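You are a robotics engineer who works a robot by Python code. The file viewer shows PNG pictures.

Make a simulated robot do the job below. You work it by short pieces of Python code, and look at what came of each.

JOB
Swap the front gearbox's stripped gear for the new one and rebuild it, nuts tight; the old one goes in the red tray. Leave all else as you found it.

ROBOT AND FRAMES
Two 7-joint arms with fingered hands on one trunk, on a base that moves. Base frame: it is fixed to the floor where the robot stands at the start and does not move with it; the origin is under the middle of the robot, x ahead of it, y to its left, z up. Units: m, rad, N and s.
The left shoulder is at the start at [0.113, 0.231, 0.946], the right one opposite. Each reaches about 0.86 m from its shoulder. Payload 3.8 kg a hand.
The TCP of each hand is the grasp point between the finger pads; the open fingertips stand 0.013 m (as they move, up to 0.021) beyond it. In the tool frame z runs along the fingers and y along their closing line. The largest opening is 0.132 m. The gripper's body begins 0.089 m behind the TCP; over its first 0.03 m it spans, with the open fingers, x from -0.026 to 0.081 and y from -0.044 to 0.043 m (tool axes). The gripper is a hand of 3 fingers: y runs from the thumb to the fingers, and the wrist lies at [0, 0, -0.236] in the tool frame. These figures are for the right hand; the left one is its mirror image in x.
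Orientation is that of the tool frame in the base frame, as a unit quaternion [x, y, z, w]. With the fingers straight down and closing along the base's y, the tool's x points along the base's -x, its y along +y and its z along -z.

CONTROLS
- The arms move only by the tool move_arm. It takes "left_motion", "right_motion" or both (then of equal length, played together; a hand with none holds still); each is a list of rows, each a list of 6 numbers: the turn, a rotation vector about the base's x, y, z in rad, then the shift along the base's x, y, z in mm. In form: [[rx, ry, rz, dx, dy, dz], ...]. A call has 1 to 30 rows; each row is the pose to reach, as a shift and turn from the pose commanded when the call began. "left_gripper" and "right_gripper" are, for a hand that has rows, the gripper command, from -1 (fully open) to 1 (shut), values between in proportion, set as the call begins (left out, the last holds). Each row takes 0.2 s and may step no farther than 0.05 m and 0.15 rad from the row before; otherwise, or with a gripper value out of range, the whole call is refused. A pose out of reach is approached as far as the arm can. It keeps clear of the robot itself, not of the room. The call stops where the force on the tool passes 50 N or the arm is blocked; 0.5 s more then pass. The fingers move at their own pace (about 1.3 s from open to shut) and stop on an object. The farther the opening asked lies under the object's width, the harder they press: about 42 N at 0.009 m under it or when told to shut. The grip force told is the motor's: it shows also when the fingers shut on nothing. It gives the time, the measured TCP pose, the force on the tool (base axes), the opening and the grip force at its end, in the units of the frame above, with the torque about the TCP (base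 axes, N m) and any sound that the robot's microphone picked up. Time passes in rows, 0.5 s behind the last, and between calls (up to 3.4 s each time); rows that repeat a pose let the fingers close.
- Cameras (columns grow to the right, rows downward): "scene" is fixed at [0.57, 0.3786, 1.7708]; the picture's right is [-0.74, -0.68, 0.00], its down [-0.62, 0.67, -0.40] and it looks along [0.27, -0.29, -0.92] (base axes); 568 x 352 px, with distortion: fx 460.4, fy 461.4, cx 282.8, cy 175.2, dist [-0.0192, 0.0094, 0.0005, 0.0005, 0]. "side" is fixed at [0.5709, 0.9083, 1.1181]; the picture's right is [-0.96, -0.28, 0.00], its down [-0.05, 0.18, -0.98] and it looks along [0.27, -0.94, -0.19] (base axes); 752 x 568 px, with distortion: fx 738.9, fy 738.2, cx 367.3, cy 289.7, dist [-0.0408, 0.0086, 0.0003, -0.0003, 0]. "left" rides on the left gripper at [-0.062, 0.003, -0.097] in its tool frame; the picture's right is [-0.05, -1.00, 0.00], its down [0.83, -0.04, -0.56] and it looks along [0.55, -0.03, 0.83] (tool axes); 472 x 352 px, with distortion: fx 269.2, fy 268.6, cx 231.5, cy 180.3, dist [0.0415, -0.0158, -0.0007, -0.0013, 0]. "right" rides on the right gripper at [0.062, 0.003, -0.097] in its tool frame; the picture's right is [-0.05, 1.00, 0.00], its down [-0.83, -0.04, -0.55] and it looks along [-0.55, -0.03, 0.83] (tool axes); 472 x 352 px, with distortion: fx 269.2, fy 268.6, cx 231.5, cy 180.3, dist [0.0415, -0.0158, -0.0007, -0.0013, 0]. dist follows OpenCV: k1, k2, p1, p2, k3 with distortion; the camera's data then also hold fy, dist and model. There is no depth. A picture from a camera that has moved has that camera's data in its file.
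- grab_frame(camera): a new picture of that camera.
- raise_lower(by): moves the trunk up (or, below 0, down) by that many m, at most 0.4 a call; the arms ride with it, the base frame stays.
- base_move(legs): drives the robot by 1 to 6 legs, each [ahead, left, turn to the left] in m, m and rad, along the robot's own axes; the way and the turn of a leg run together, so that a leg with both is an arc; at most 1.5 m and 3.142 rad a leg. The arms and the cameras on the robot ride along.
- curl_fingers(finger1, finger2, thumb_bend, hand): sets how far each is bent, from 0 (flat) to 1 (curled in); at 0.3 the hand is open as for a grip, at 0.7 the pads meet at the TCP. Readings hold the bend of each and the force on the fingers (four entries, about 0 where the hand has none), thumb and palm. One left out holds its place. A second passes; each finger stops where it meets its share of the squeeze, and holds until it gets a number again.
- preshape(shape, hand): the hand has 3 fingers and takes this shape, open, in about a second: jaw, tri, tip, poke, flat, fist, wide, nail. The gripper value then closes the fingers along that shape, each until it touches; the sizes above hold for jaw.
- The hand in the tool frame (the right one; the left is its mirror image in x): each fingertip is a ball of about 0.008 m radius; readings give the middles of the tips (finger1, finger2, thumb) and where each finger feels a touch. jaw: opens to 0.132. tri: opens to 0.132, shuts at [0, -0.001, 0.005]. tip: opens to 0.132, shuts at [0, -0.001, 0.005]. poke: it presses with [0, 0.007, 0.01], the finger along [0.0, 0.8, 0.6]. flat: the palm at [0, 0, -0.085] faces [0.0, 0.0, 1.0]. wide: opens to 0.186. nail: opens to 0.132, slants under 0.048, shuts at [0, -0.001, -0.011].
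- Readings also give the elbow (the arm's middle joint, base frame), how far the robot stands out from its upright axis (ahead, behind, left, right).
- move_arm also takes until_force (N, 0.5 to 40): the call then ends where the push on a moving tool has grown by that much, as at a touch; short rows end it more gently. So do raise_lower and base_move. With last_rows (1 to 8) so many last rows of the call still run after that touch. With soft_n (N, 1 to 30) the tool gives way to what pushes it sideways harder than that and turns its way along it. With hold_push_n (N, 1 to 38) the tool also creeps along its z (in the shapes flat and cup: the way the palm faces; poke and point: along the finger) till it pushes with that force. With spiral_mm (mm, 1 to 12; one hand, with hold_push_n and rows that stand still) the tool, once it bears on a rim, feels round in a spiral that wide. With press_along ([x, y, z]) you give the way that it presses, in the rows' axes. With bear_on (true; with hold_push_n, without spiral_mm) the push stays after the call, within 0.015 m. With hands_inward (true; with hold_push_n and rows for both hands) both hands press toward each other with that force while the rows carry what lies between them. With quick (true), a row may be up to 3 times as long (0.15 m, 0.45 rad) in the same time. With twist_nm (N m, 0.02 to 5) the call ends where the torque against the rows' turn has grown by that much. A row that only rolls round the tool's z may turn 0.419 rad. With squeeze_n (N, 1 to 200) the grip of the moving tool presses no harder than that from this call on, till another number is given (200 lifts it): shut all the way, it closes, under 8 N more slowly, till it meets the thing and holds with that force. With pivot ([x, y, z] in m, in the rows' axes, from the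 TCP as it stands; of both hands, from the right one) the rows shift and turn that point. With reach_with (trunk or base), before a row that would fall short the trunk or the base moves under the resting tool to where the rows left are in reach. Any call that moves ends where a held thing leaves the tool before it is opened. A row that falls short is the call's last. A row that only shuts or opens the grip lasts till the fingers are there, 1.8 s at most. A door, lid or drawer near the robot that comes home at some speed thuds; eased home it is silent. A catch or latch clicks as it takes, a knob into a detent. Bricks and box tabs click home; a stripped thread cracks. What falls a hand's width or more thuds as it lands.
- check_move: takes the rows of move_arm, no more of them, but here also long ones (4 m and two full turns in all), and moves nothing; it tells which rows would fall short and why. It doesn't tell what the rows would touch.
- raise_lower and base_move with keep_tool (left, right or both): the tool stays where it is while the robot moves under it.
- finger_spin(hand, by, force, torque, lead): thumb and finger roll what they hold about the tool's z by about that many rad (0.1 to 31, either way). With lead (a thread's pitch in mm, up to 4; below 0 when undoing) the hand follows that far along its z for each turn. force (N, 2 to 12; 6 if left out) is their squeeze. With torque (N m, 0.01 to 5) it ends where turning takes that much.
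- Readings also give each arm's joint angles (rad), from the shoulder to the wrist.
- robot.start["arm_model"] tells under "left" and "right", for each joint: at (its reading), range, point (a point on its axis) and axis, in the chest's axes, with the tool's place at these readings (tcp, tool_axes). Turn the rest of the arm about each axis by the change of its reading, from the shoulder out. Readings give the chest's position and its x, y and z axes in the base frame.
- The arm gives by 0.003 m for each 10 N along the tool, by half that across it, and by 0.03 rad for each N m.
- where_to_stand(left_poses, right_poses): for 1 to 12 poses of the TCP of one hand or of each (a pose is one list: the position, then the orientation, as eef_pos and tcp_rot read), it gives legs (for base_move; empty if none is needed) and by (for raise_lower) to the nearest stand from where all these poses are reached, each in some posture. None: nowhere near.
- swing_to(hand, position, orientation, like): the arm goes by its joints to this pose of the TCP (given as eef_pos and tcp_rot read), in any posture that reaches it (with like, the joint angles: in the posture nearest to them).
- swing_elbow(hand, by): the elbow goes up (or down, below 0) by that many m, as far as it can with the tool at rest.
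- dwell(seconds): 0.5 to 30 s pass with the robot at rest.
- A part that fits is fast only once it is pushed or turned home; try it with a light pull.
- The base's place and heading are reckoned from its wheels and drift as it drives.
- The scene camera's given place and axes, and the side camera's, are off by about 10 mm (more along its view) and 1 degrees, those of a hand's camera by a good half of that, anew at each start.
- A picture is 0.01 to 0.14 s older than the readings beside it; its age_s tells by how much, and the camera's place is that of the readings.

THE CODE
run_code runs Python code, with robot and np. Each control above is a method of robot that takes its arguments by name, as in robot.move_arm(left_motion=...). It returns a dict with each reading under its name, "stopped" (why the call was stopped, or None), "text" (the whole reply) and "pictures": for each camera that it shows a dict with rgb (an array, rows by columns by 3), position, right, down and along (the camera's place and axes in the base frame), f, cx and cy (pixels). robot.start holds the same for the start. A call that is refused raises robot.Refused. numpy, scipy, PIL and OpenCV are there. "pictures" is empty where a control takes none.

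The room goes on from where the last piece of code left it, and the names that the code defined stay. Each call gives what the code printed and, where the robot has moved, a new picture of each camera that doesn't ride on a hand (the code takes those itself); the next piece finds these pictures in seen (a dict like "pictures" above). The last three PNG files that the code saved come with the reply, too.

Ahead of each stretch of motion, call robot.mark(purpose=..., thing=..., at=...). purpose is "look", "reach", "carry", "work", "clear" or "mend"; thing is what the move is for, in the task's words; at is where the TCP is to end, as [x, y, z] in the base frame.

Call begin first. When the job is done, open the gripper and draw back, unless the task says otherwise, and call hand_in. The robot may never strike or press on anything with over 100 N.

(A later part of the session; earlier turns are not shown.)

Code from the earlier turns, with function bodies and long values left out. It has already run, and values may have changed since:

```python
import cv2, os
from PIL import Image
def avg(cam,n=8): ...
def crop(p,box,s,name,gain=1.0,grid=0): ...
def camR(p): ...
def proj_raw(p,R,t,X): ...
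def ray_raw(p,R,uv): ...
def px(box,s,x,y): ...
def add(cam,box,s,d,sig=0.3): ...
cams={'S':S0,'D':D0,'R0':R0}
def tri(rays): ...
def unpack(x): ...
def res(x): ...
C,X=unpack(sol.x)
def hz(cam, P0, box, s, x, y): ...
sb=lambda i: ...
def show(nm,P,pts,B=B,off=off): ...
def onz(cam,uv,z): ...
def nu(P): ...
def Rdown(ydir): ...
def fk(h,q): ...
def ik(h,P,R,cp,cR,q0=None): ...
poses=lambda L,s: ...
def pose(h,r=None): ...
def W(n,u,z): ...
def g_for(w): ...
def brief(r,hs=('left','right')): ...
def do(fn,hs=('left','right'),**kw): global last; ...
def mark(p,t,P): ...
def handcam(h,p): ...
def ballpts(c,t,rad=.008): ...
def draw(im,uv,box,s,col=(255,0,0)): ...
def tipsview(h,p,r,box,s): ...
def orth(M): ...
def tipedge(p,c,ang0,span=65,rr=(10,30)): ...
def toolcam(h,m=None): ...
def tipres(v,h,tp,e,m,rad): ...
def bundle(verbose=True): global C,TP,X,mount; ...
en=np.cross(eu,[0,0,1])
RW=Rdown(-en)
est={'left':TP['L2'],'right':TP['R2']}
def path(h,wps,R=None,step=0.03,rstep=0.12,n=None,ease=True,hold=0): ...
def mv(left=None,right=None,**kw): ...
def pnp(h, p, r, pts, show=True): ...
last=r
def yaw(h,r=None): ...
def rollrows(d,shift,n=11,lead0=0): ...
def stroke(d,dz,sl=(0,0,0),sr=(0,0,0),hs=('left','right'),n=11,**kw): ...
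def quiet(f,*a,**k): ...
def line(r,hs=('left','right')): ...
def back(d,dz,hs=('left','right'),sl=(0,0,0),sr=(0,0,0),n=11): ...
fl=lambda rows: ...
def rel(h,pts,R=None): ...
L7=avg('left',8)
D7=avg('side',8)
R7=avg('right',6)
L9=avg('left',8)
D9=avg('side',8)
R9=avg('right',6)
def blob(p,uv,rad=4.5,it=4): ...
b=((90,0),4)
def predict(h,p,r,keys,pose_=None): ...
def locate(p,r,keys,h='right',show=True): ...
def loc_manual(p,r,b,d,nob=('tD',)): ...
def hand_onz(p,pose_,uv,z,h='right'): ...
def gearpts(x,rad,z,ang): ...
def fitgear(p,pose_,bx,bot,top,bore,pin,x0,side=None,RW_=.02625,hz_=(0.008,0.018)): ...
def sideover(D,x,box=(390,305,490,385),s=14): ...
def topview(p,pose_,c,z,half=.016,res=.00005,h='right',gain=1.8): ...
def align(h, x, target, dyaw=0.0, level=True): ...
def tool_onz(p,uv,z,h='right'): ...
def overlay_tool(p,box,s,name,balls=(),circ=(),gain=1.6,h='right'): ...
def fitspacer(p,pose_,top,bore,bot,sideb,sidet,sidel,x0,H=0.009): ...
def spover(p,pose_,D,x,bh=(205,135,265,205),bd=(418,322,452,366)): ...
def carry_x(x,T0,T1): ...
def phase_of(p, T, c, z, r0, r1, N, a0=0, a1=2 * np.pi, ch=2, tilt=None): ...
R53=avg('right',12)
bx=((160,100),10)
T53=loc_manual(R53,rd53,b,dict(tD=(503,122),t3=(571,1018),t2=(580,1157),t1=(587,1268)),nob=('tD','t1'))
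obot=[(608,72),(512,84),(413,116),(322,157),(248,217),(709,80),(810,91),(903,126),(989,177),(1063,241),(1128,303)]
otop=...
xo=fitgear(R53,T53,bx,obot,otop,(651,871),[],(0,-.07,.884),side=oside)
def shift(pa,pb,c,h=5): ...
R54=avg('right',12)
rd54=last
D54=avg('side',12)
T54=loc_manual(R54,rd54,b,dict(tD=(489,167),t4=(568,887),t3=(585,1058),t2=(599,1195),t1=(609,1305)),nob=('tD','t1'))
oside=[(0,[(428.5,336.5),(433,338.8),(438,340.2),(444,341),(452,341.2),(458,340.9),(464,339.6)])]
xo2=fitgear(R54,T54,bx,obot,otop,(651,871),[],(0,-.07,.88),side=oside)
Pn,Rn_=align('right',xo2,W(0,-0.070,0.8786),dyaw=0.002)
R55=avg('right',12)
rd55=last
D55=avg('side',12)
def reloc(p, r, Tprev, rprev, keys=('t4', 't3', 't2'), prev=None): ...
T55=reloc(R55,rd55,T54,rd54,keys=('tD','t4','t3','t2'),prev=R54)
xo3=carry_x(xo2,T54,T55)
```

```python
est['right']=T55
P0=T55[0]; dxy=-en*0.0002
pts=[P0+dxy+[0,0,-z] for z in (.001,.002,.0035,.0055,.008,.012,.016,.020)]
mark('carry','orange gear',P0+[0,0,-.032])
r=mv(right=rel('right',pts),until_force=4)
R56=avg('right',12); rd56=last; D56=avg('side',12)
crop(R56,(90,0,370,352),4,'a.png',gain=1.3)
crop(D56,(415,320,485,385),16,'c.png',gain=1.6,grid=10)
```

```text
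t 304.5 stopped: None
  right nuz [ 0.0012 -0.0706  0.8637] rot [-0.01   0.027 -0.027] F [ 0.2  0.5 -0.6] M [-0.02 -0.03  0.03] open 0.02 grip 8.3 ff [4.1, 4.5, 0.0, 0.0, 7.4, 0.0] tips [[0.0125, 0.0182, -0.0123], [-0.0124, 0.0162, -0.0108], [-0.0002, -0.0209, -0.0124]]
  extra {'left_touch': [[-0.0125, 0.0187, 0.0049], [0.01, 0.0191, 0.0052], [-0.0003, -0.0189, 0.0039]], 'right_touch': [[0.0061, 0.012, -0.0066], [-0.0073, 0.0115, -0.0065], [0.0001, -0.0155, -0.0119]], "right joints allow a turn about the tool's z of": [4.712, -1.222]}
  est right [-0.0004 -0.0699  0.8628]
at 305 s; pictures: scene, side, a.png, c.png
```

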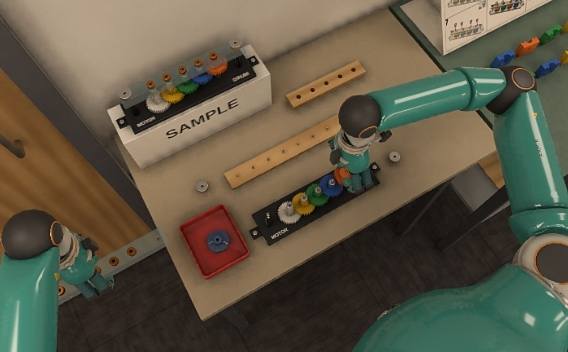

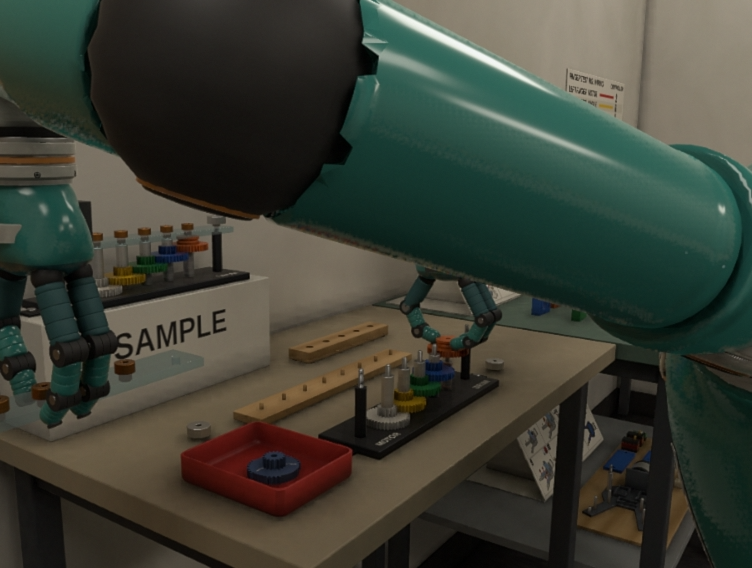

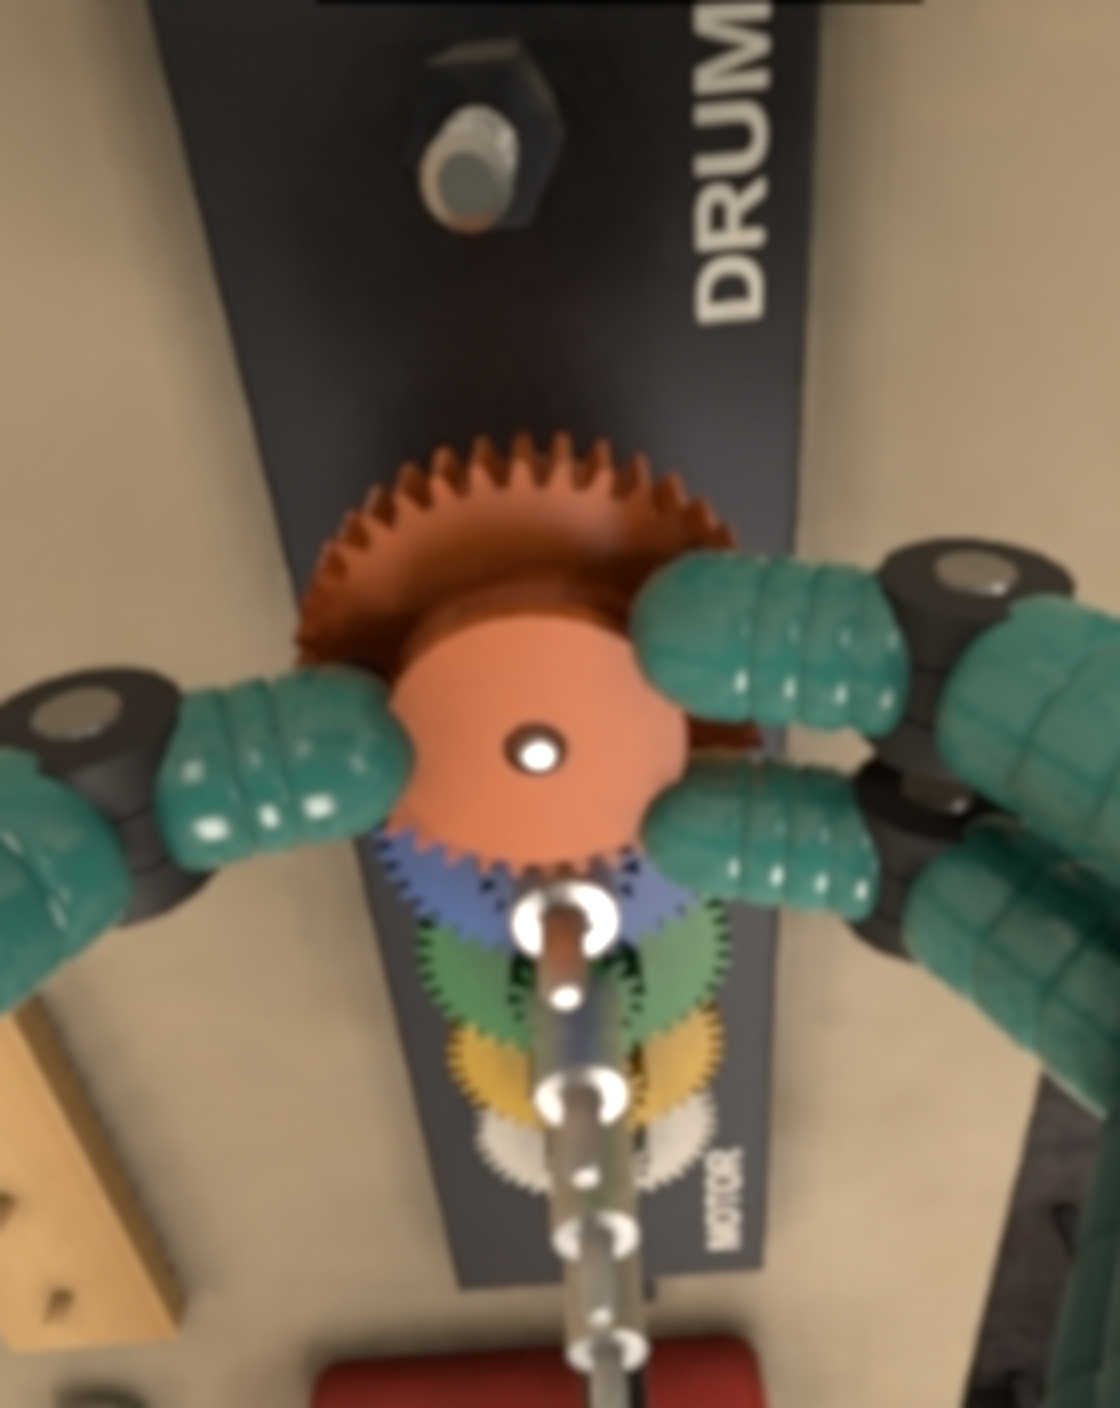

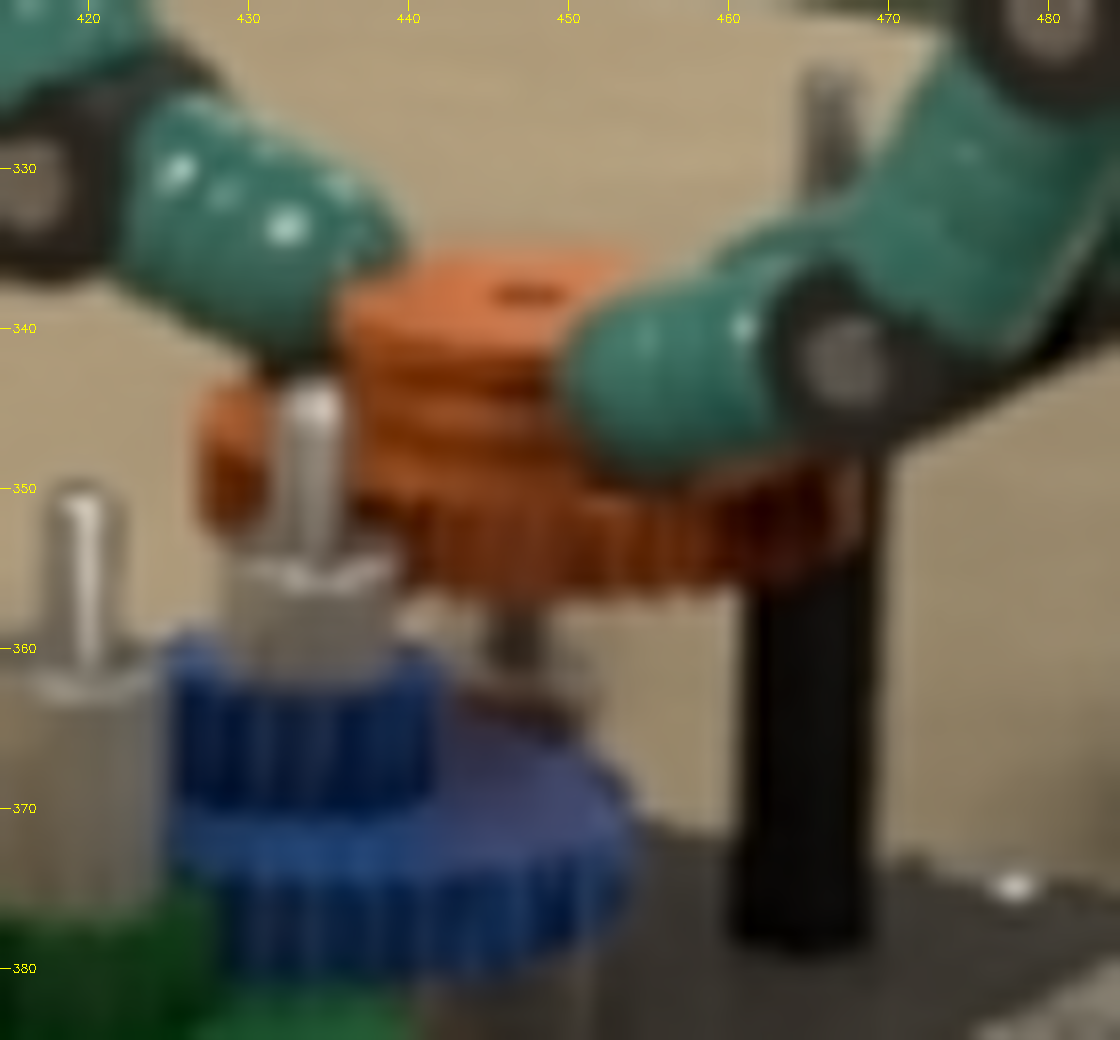

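```python
P0=est['right'][0]; dxy=-en*0.0005
pts=[P0+dxy+[0,0,-z] for z in (.0025,.004,.0055,.007,.009,.011,.0125,.014)]
mark('work','orange gear',pts[-1])
r=mv(right=rel('right',pts),until_force=4)
R57=avg('right',12); rd57=last; D57=avg('side',12)
crop(R57,(90,0,370,352),4,'a.png',gain=1.3)
crop(D57,(415,320,485,385),16,'c.png',gain=1.6,grid=10)
```

```text
t 306.8 stopped: stopped in row 8 (right hand): the force on the tool changed by as much as was asked; the commanded pose now lies on the row's line, as far along as the tool got
  right nuz [ 0.0001 -0.0715  0.8516] rot [-0.01   0.027 -0.027] F [-0.4  0.2  0.3] M [ 0.01 -0.03  0.02] open 0.0209 grip 7.7 ff [4.4, 5.0, 0.1, 0.0, 8.6, 0.1] tips [[0.0125, 0.0182, -0.0123], [-0.0124, 0.0162, -0.0108], [-0.0002, -0.0209, -0.0124]]
  extra {'left_touch': [[-0.0121, 0.0193, 0.0048], [0.0114, 0.0194, 0.0051], [0.0, -0.0185, 0.004]], 'right_touch': [[0.0072, 0.0117, -0.0064], [-0.0069, 0.0124, -0.0047], [-0.0006, -0.0145, -0.0105]], "right joints allow a turn about the tool's z of": [4.712, -1.222], 'stopped in row 8 (right hand)': "the force on the tool changed by as much as was asked; the commanded pose now lies on the row's line, as far along as the tool got"}
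  est from reading
  est right [ 0.0001 -0.0715  0.8516]
at 307 s; pictures: scene, side, a.png, c.png
```

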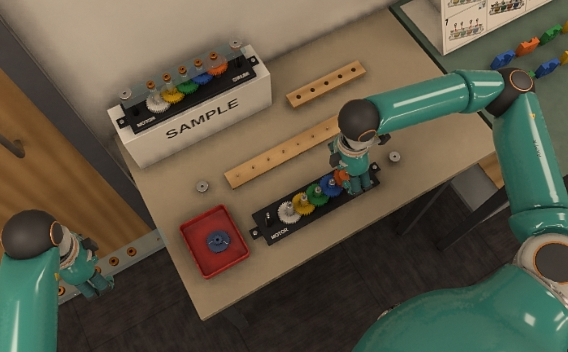

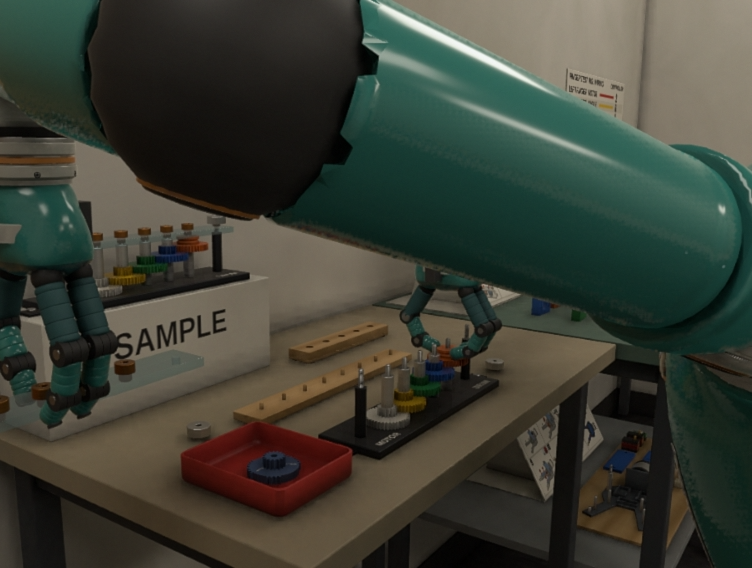

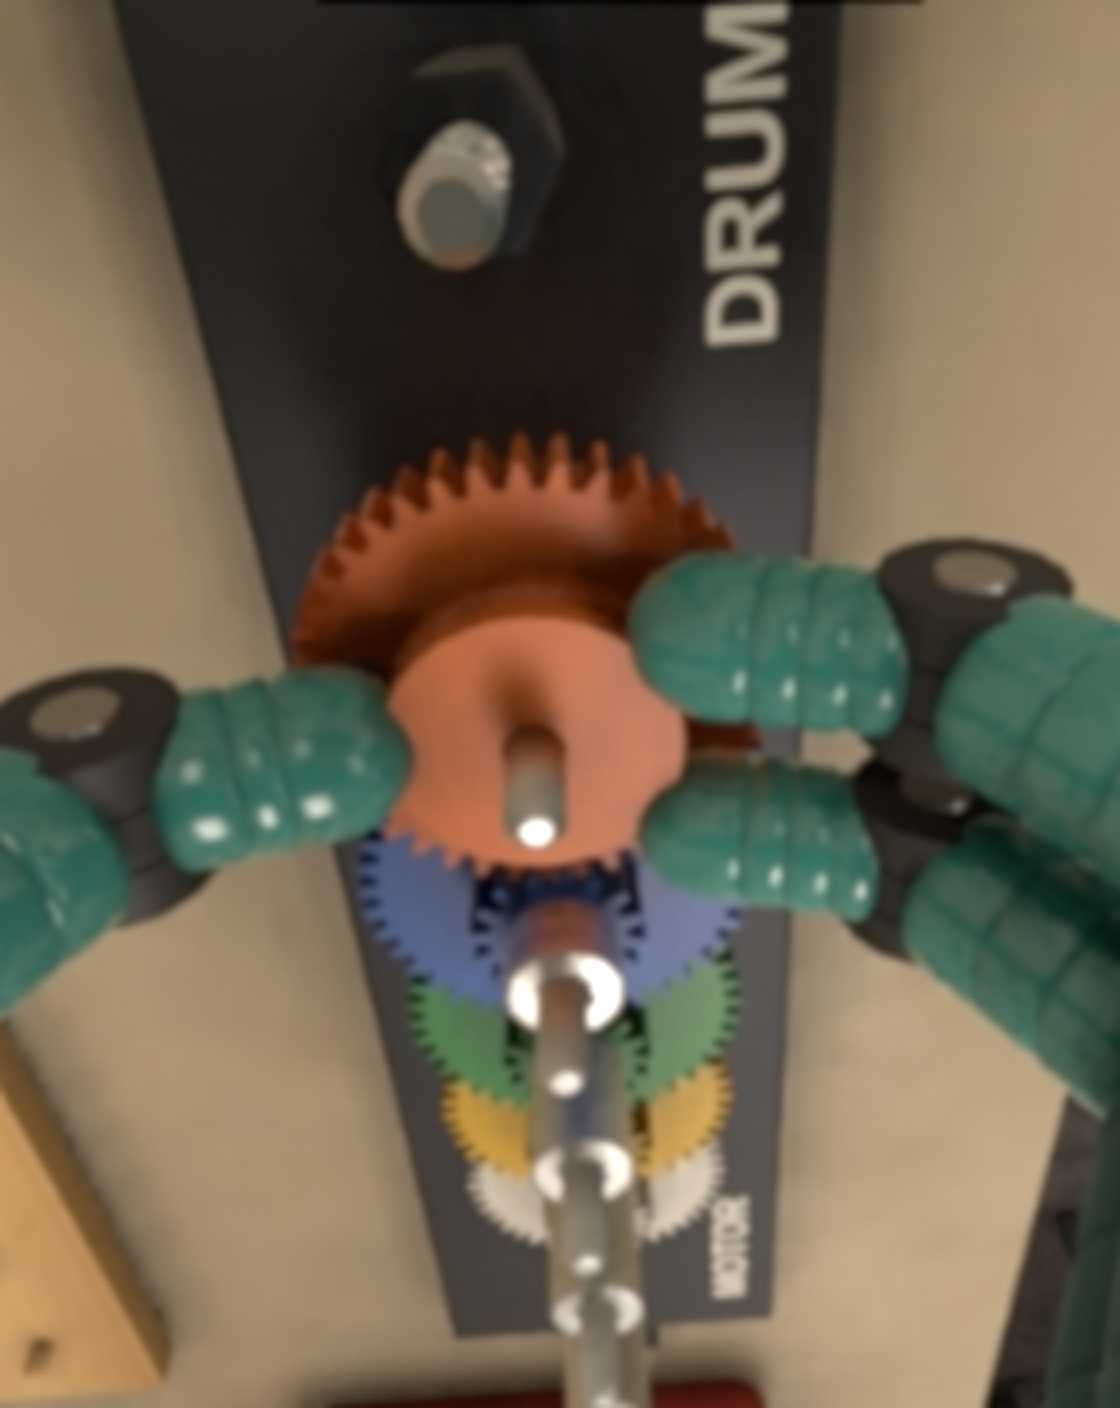

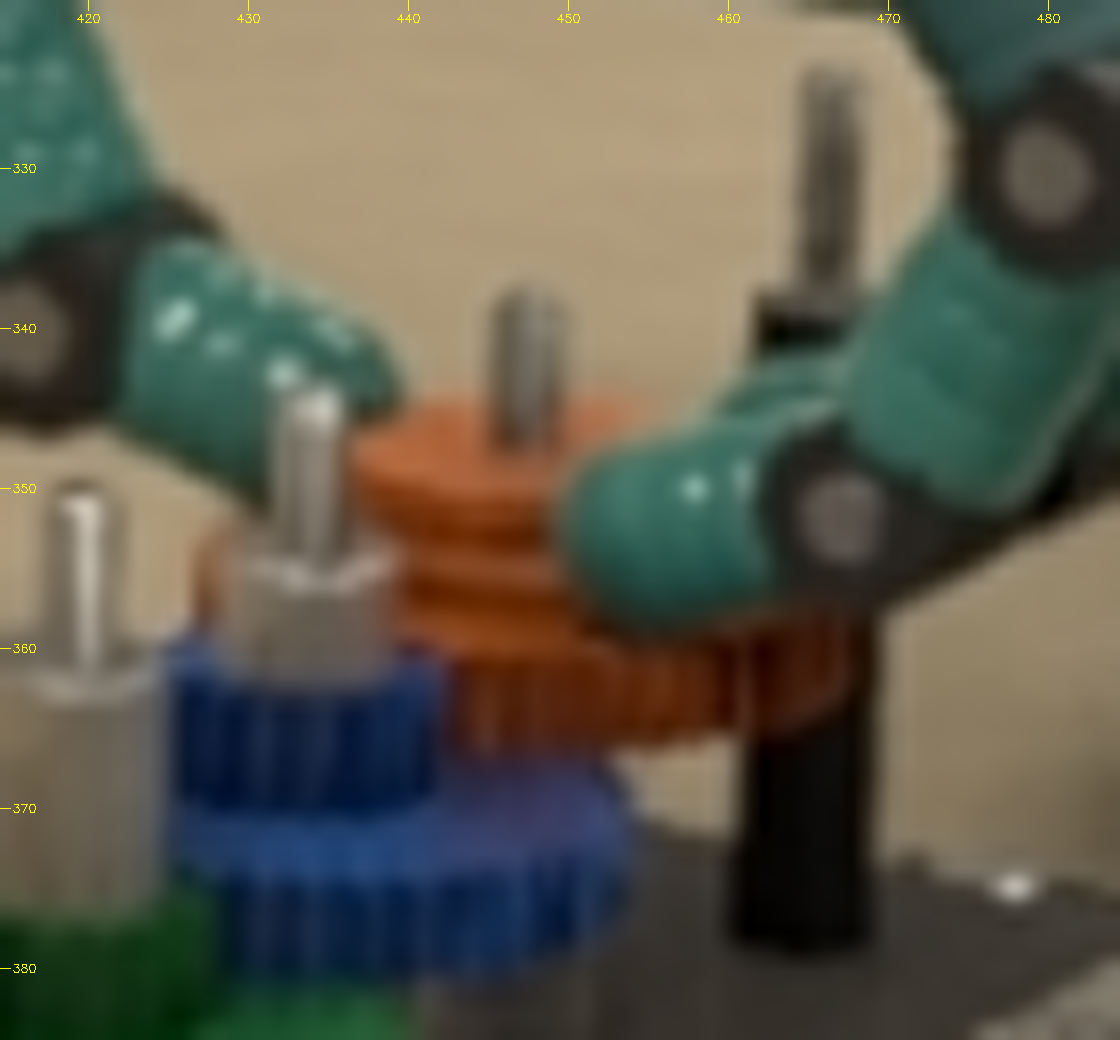

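```python
for k in ('rd7','rd9'):
    r=globals()[k]; print(k,nu(pose('left',r)[0]),nu(pose('right',r)[0]),r['left_fingertips'])
Image.fromarray(np.hstack([crop(R7,(100,0,372,352),2.5,None,gain=1.3),crop(R9,(100,0,372,352),2.5,None,gain=1.3)])).save('a.png')
L58=avg('left',12)
Image.fromarray(np.hstack([crop(L7,(130,0,340,352),2.6,None,gain=1.2),crop(L9,(130,0,340,352),2.6,None,gain=1.2),crop(L58,(130,0,340,352),2.6,None,gain=1.2)])).save('b.png')
Image.fromarray(np.vstack([crop(D7,(320,290,510,400),5,None,gain=1.5),crop(D9,(320,290,510,400),5,None,gain=1.5)])).save('c.png')
```

```text
rd7 [ 0.0018 -0.0023  0.8731] [-0.     -0.2098  0.8992] [[-0.012, 0.0236, 0.005], [0.0121, 0.0233, 0.0056], [-0.0002, -0.0253, 0.0034]]
rd9 [0.     0.0002 0.898 ] [-0.0001 -0.2097  0.8992] [[-0.012, 0.0236, 0.005], [0.0118, 0.0246, 0.0059], [-0.0002, -0.0253, 0.0034]]
at 307 s; pictures: a.png, b.png, c.png
```

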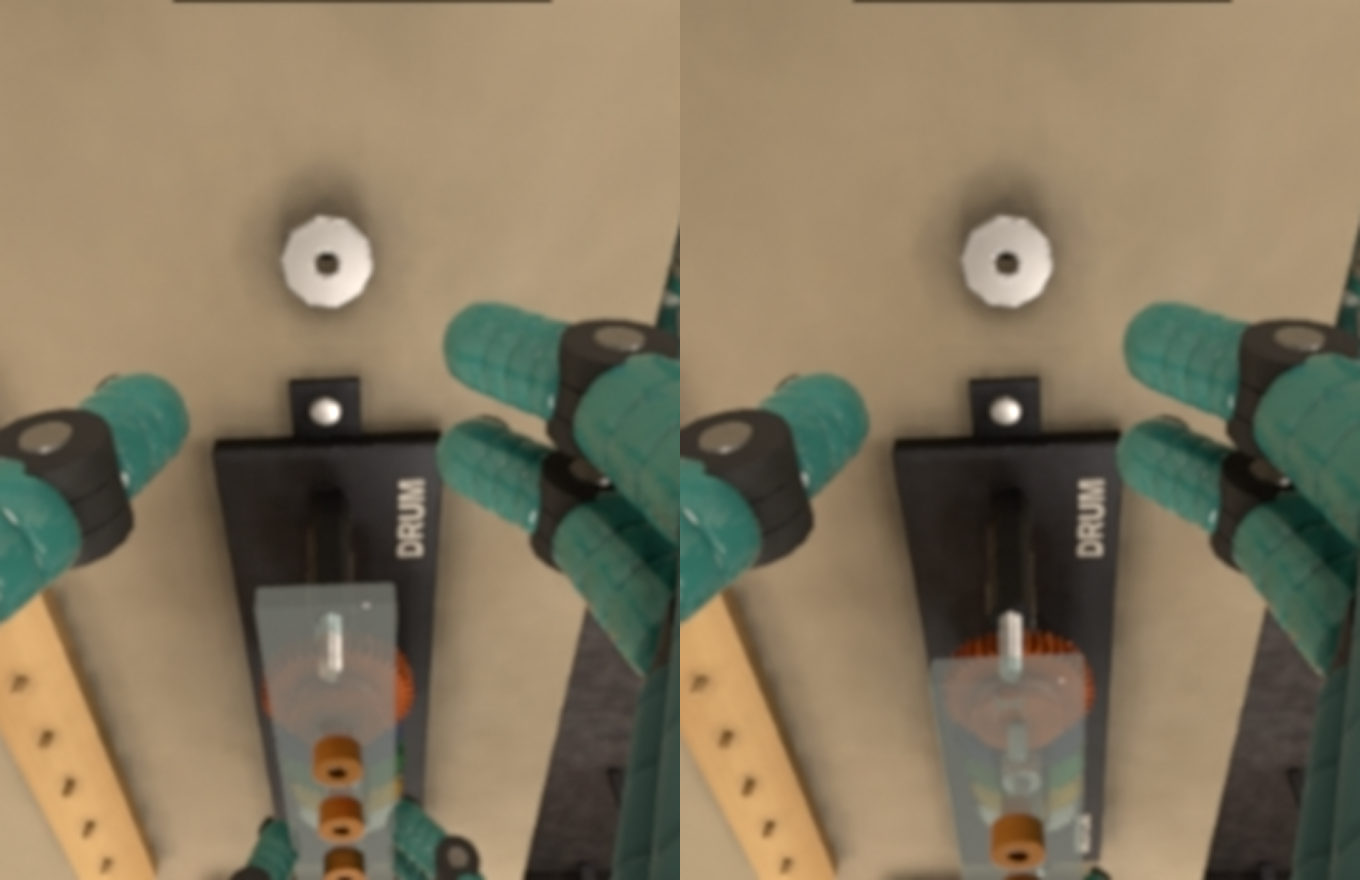

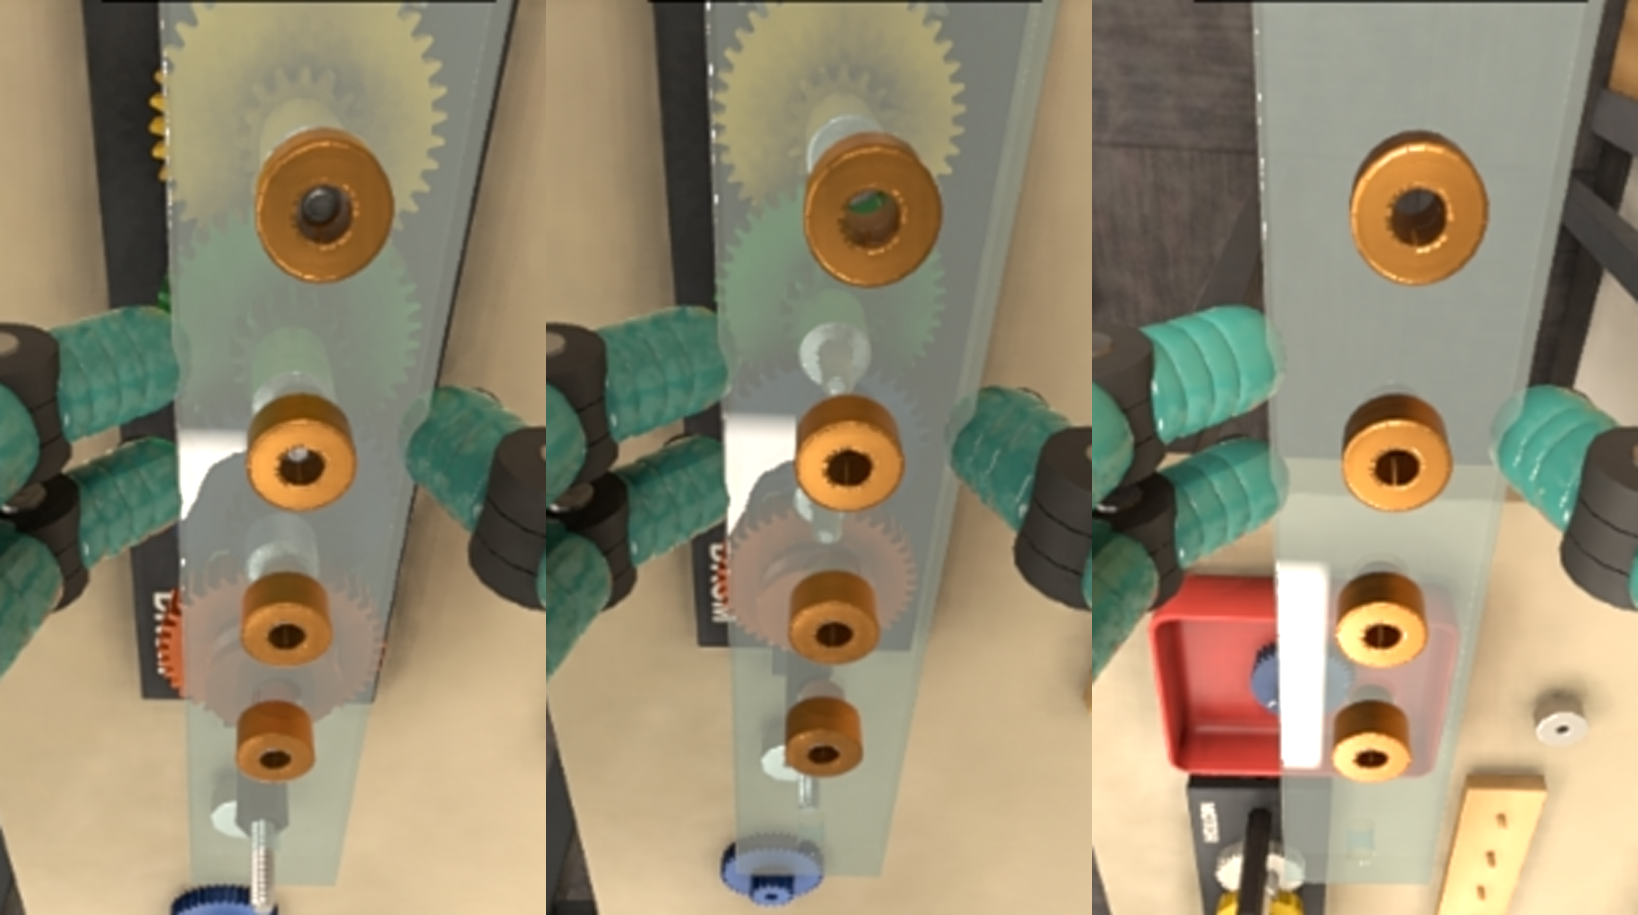

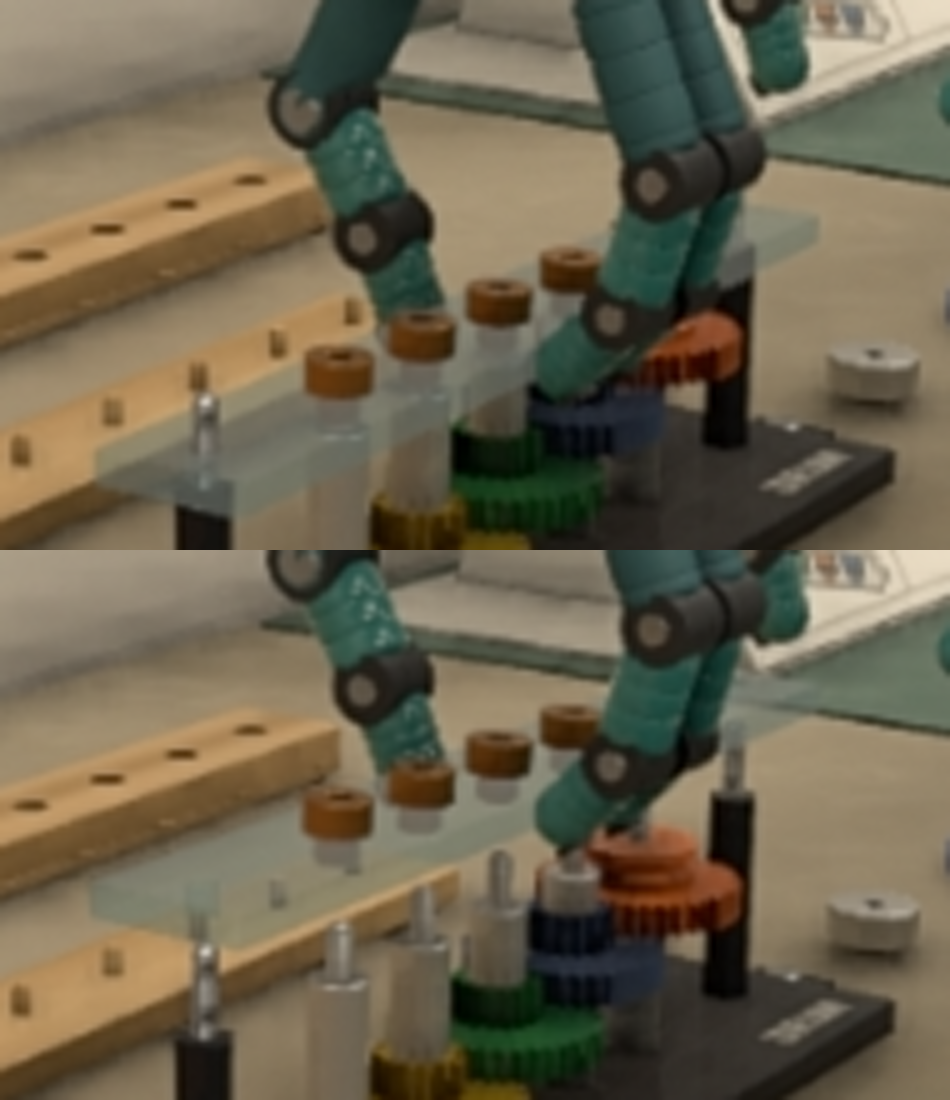

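```python
est['right']=pose('right',rd57); est['left']=pose('left',rd57)
print(nu(est['left'][0]))
tR=W(-0.002,-0.210,0.899); tL=W(-0.0008,-0.0016,0.9035)
mark('clear','orange gear',tR)
z0=[0.0]*6
rr=[z0,z0]+path('right',[W(0.0,-0.0715,0.893),W(0,-0.082,0.907),W(-0.001,-0.15,0.910),tR],RW,n=10)
r=mv(right=rr[:7],right_gripper=g_for(0.037)) if False else None
rl=path('left',[W(0.02,0.25,0.937),W(0.002,0.05,0.928),W(-0.0008,0.003,0.918),tL],RW,n=21,hold=1)
rl=[z0]*2+rl
rr=rr+[rr[-1]]*(len(rl)-len(rr))
ck=robot.check_move(left_motion=rl,right_motion=rr); print(ck['text'][:600])
print(np.round(np.array(rr)[:13,3:],1)); print(max(np.linalg.norm(np.diff(np.array(rl)[:,3:],axis=0),axis=1)))
```

```text
[0.0399 0.4529 0.9401]
every row is in reach
left fingertips at the last pose, as now bent (base frame): [[0.735, 0.092, 0.898], [0.727, 0.069, 0.898], [0.777, 0.065, 0.899]]
right fingertips at the last pose, as now bent (base frame): [[0.667, -0.129, 0.91], [0.674, -0.107, 0.91], [0.707, -0.13, 0.911]]
[[   0.     0.     0. ]
 [   0.     0.     0. ]
 [  -0.     0.    12. ]
 [  -0.     0.    28.6]
 [  -1.4   -4.    47.1]
 [  -7.2  -21.    55.9]
 [ -14.8  -43.1   56.9]
 [ -22.4  -65.1   58. ]
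 [ -29.6  -85.8   56.1]
 [ -36.  -104.3   52.6]
 [ -41.4 -119.7   49.6]
 [ -45.2 -130.9   47.4]
 [ -45.2 -130.9   47.4]]
27.859778474801352
at 307 s; pictures: scene, side
```

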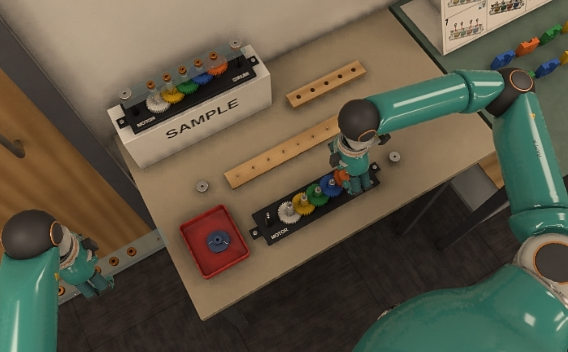

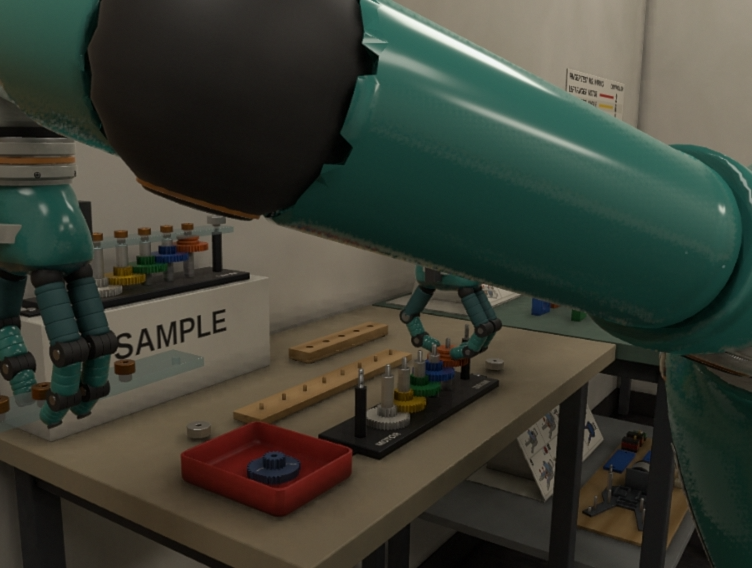

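```python
mark('clear','orange gear',tR)
r=mv(right=rr[:6],right_gripper=g_for(0.037))
rr2=path('right',[W(-0.001,-0.15,0.910),tR],RW,n=6)
rl=path('left',[W(0.02,0.25,0.937),W(0.002,0.05,0.928),W(-0.0008,0.003,0.918),tL],RW,n=21,hold=1)
rr2=rr2+[rr2[-1]]*(len(rl)-len(rr2))
if r['stopped'] is None and r['right_opening']>0.03:
    mark('carry','top plate',tL)
    r=mv(left=rl,right=rr2)
L59=avg('left',12); R59=avg('right',12); D59=avg('side',12); rd59=last
Image.fromarray(np.hstack([crop(R9,(100,0,372,352),2.5,None,gain=1.3),crop(R59,(100,0,372,352),2.5,None,gain=1.3)])).save('a.png')
Image.fromarray(np.hstack([crop(L9,(130,0,340,352),3,None,gain=1.2),crop(L59,(130,0,340,352),3,None,gain=1.2)])).save('b.png')
Image.fromarray(np.vstack([crop(D9,(320,290,510,400),5,None,gain=1.5),crop(D59,(320,290,510,400),5,None,gain=1.5)])).save('c.png')
```

```text
t 309.5 stopped: None
  right nuz [ 0.0001 -0.0944  0.9081] rot [-0.007  0.025 -0.013] F [-0.6 -0.3  0.9] M [-0.02 -0.01  0.02] open 0.037 grip 0.1 ff [0.0, 0.1, 0.0, 0.0, 0.0, 0.1] tips [[0.0127, 0.0275, -0.0116], [-0.0118, 0.0259, -0.0109], [0.0, -0.0283, -0.0126]]
  extra {'left_touch': [[-0.0113, 0.019, 0.0045], [0.0115, 0.0191, 0.005], [0.0001, -0.0187, 0.0042]], "right joints allow a turn about the tool's z of": [4.887, -1.222]}
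  est right [-0.0002 -0.0938  0.9075]
t 314.1 stopped: None
  left nuz [-0.001  -0.0021  0.9033] rot [ 0.004  0.002 -0.003] F [-0.1  0.3 -2.1] M [-0.01 -0.03 -0.01] open 0.0324 grip 22.1 ff [9.2, 11.8, 0.0, 0.1, 21.2, 0.0] tips [[-0.012, 0.0236, 0.005], [0.0112, 0.0243, 0.0047], [-0.0002, -0.0253, 0.0034]]
  right nuz [-0.002  -0.2103  0.898 ] rot [-0.002  0.004  0.004] F [ 0.1 -0.2  0.6] M [ 0.01 -0.02 -0.01] open 0.037 grip 0.2 ff [0.1, 0.0, 0.0, 0.0, 0.0, 0.0] tips [[0.0127, 0.0275, -0.0116], [-0.0118, 0.0259, -0.0109], [0.0, -0.0283, -0.0126]]
  extra {'left_touch': [[-0.0117, 0.0193, 0.005], [0.0109, 0.0178, 0.0054], [0.0003, -0.0183, 0.0042]], "left joints allow a turn about the tool's z of": [4.538, -1.92], "right joints allow a turn about the tool's z of": [5.061, -0.873]}
  est left [-0.0008 -0.0016  0.9035]
  est right [-0.002 -0.21   0.899]
at 314 s; pictures: scene, side, a.png, b.png, c.png
```

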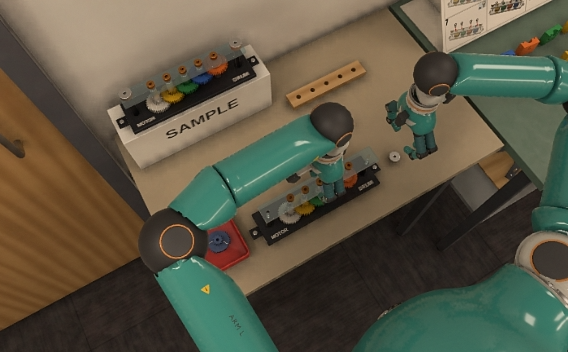

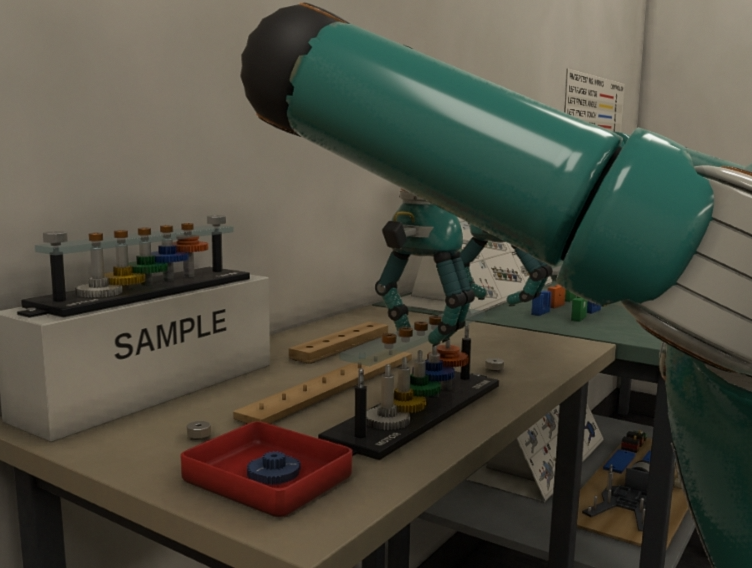

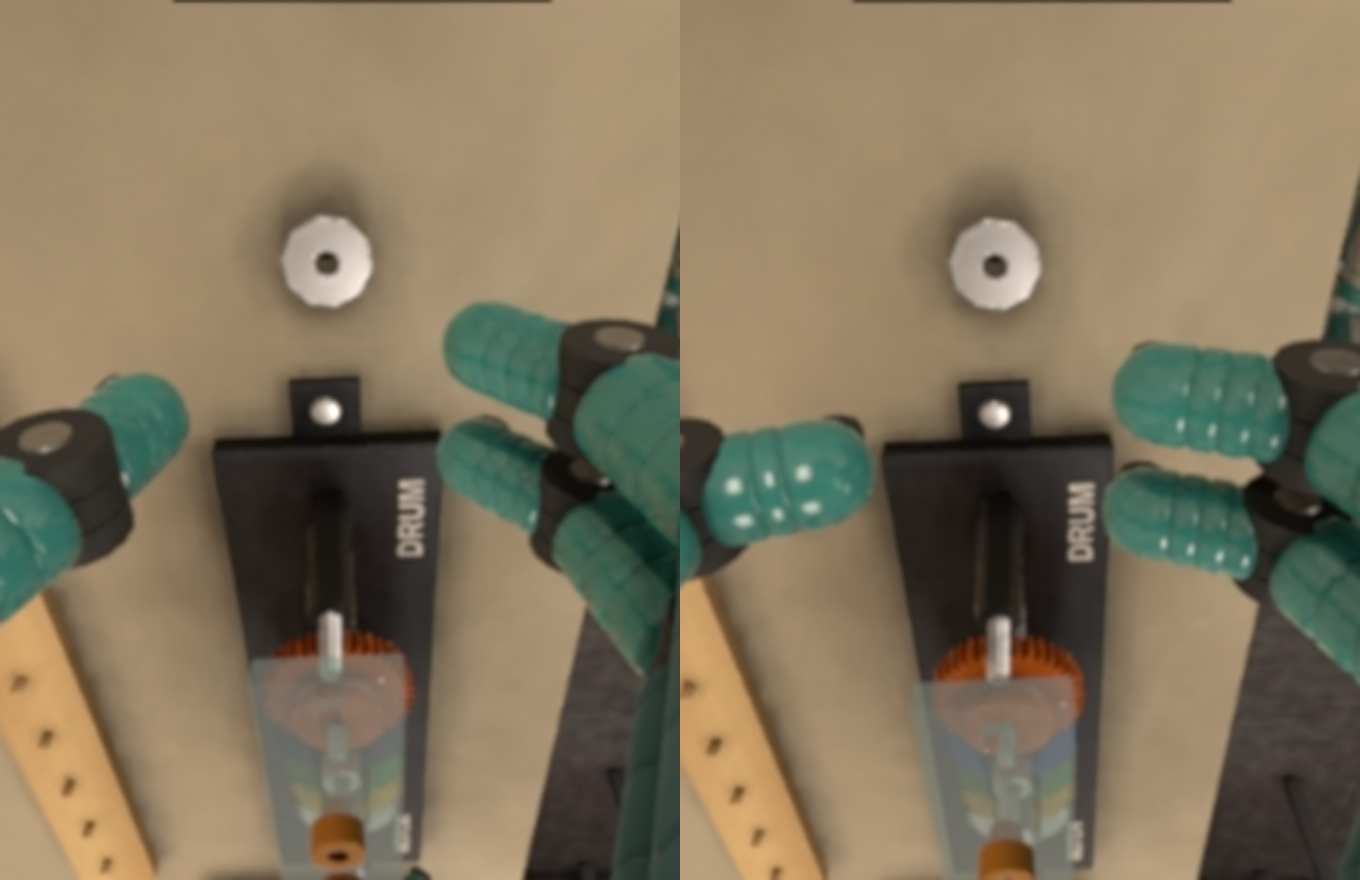

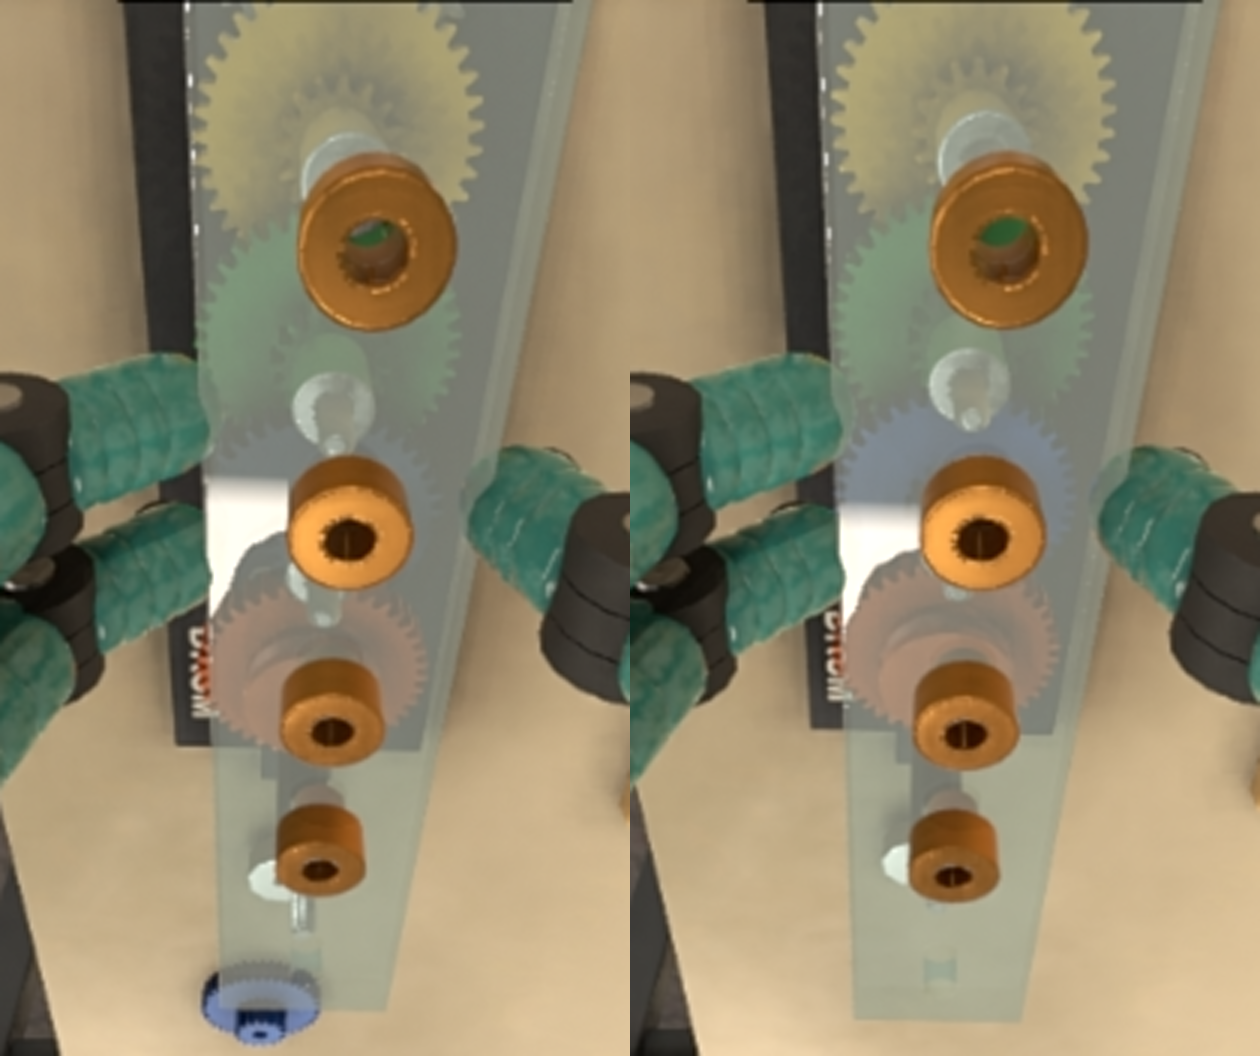

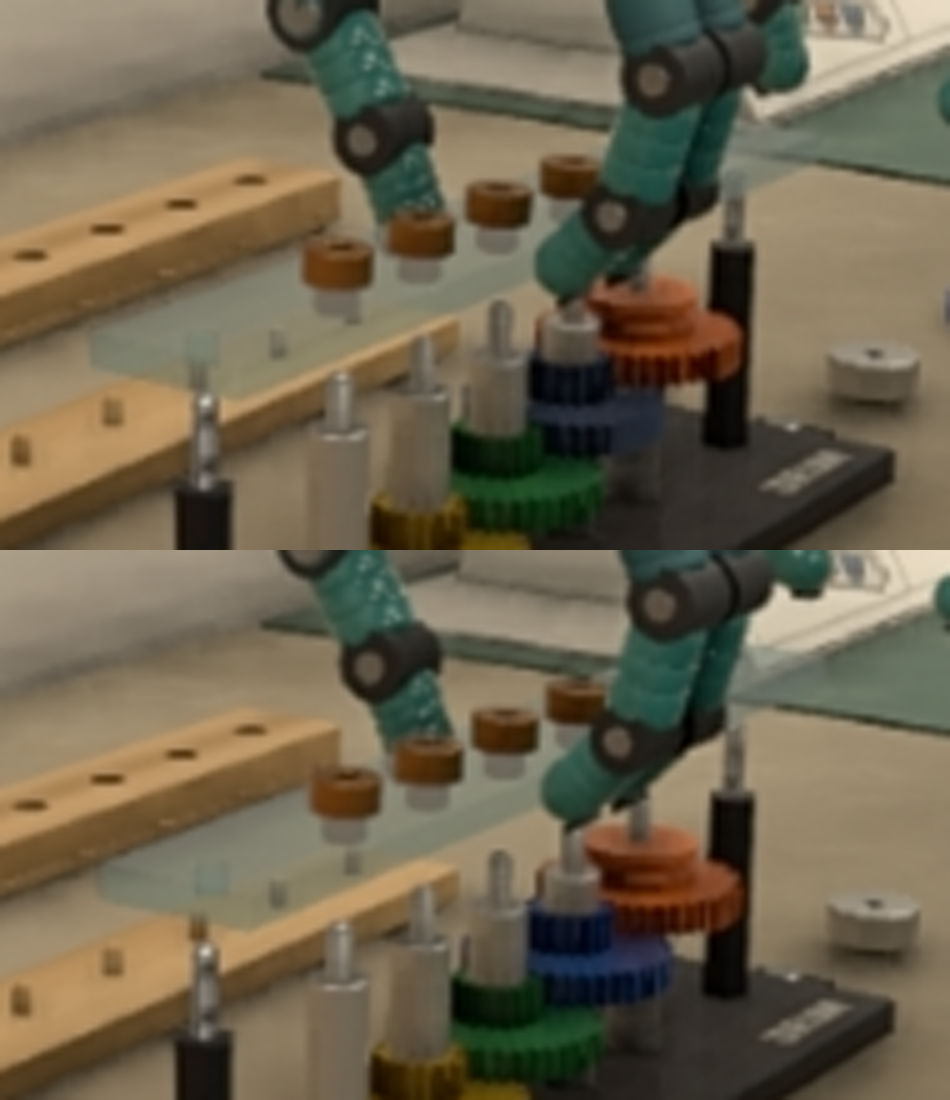

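```python
crop(L59,(170,20,310,180),8,'a.png',gain=1.2,grid=10)
crop(L59,(170,180,310,352),8,'b.png',gain=1.2,grid=10)
Image.fromarray(np.hstack([crop(R7,(185,220,280,352),8,None,gain=1.4,grid=10),crop(R59,(185,220,280,352),8,None,gain=1.4,grid=10)])).save('c.png')
```

```text
at 314 s; pictures: a.png, b.png, c.png
```

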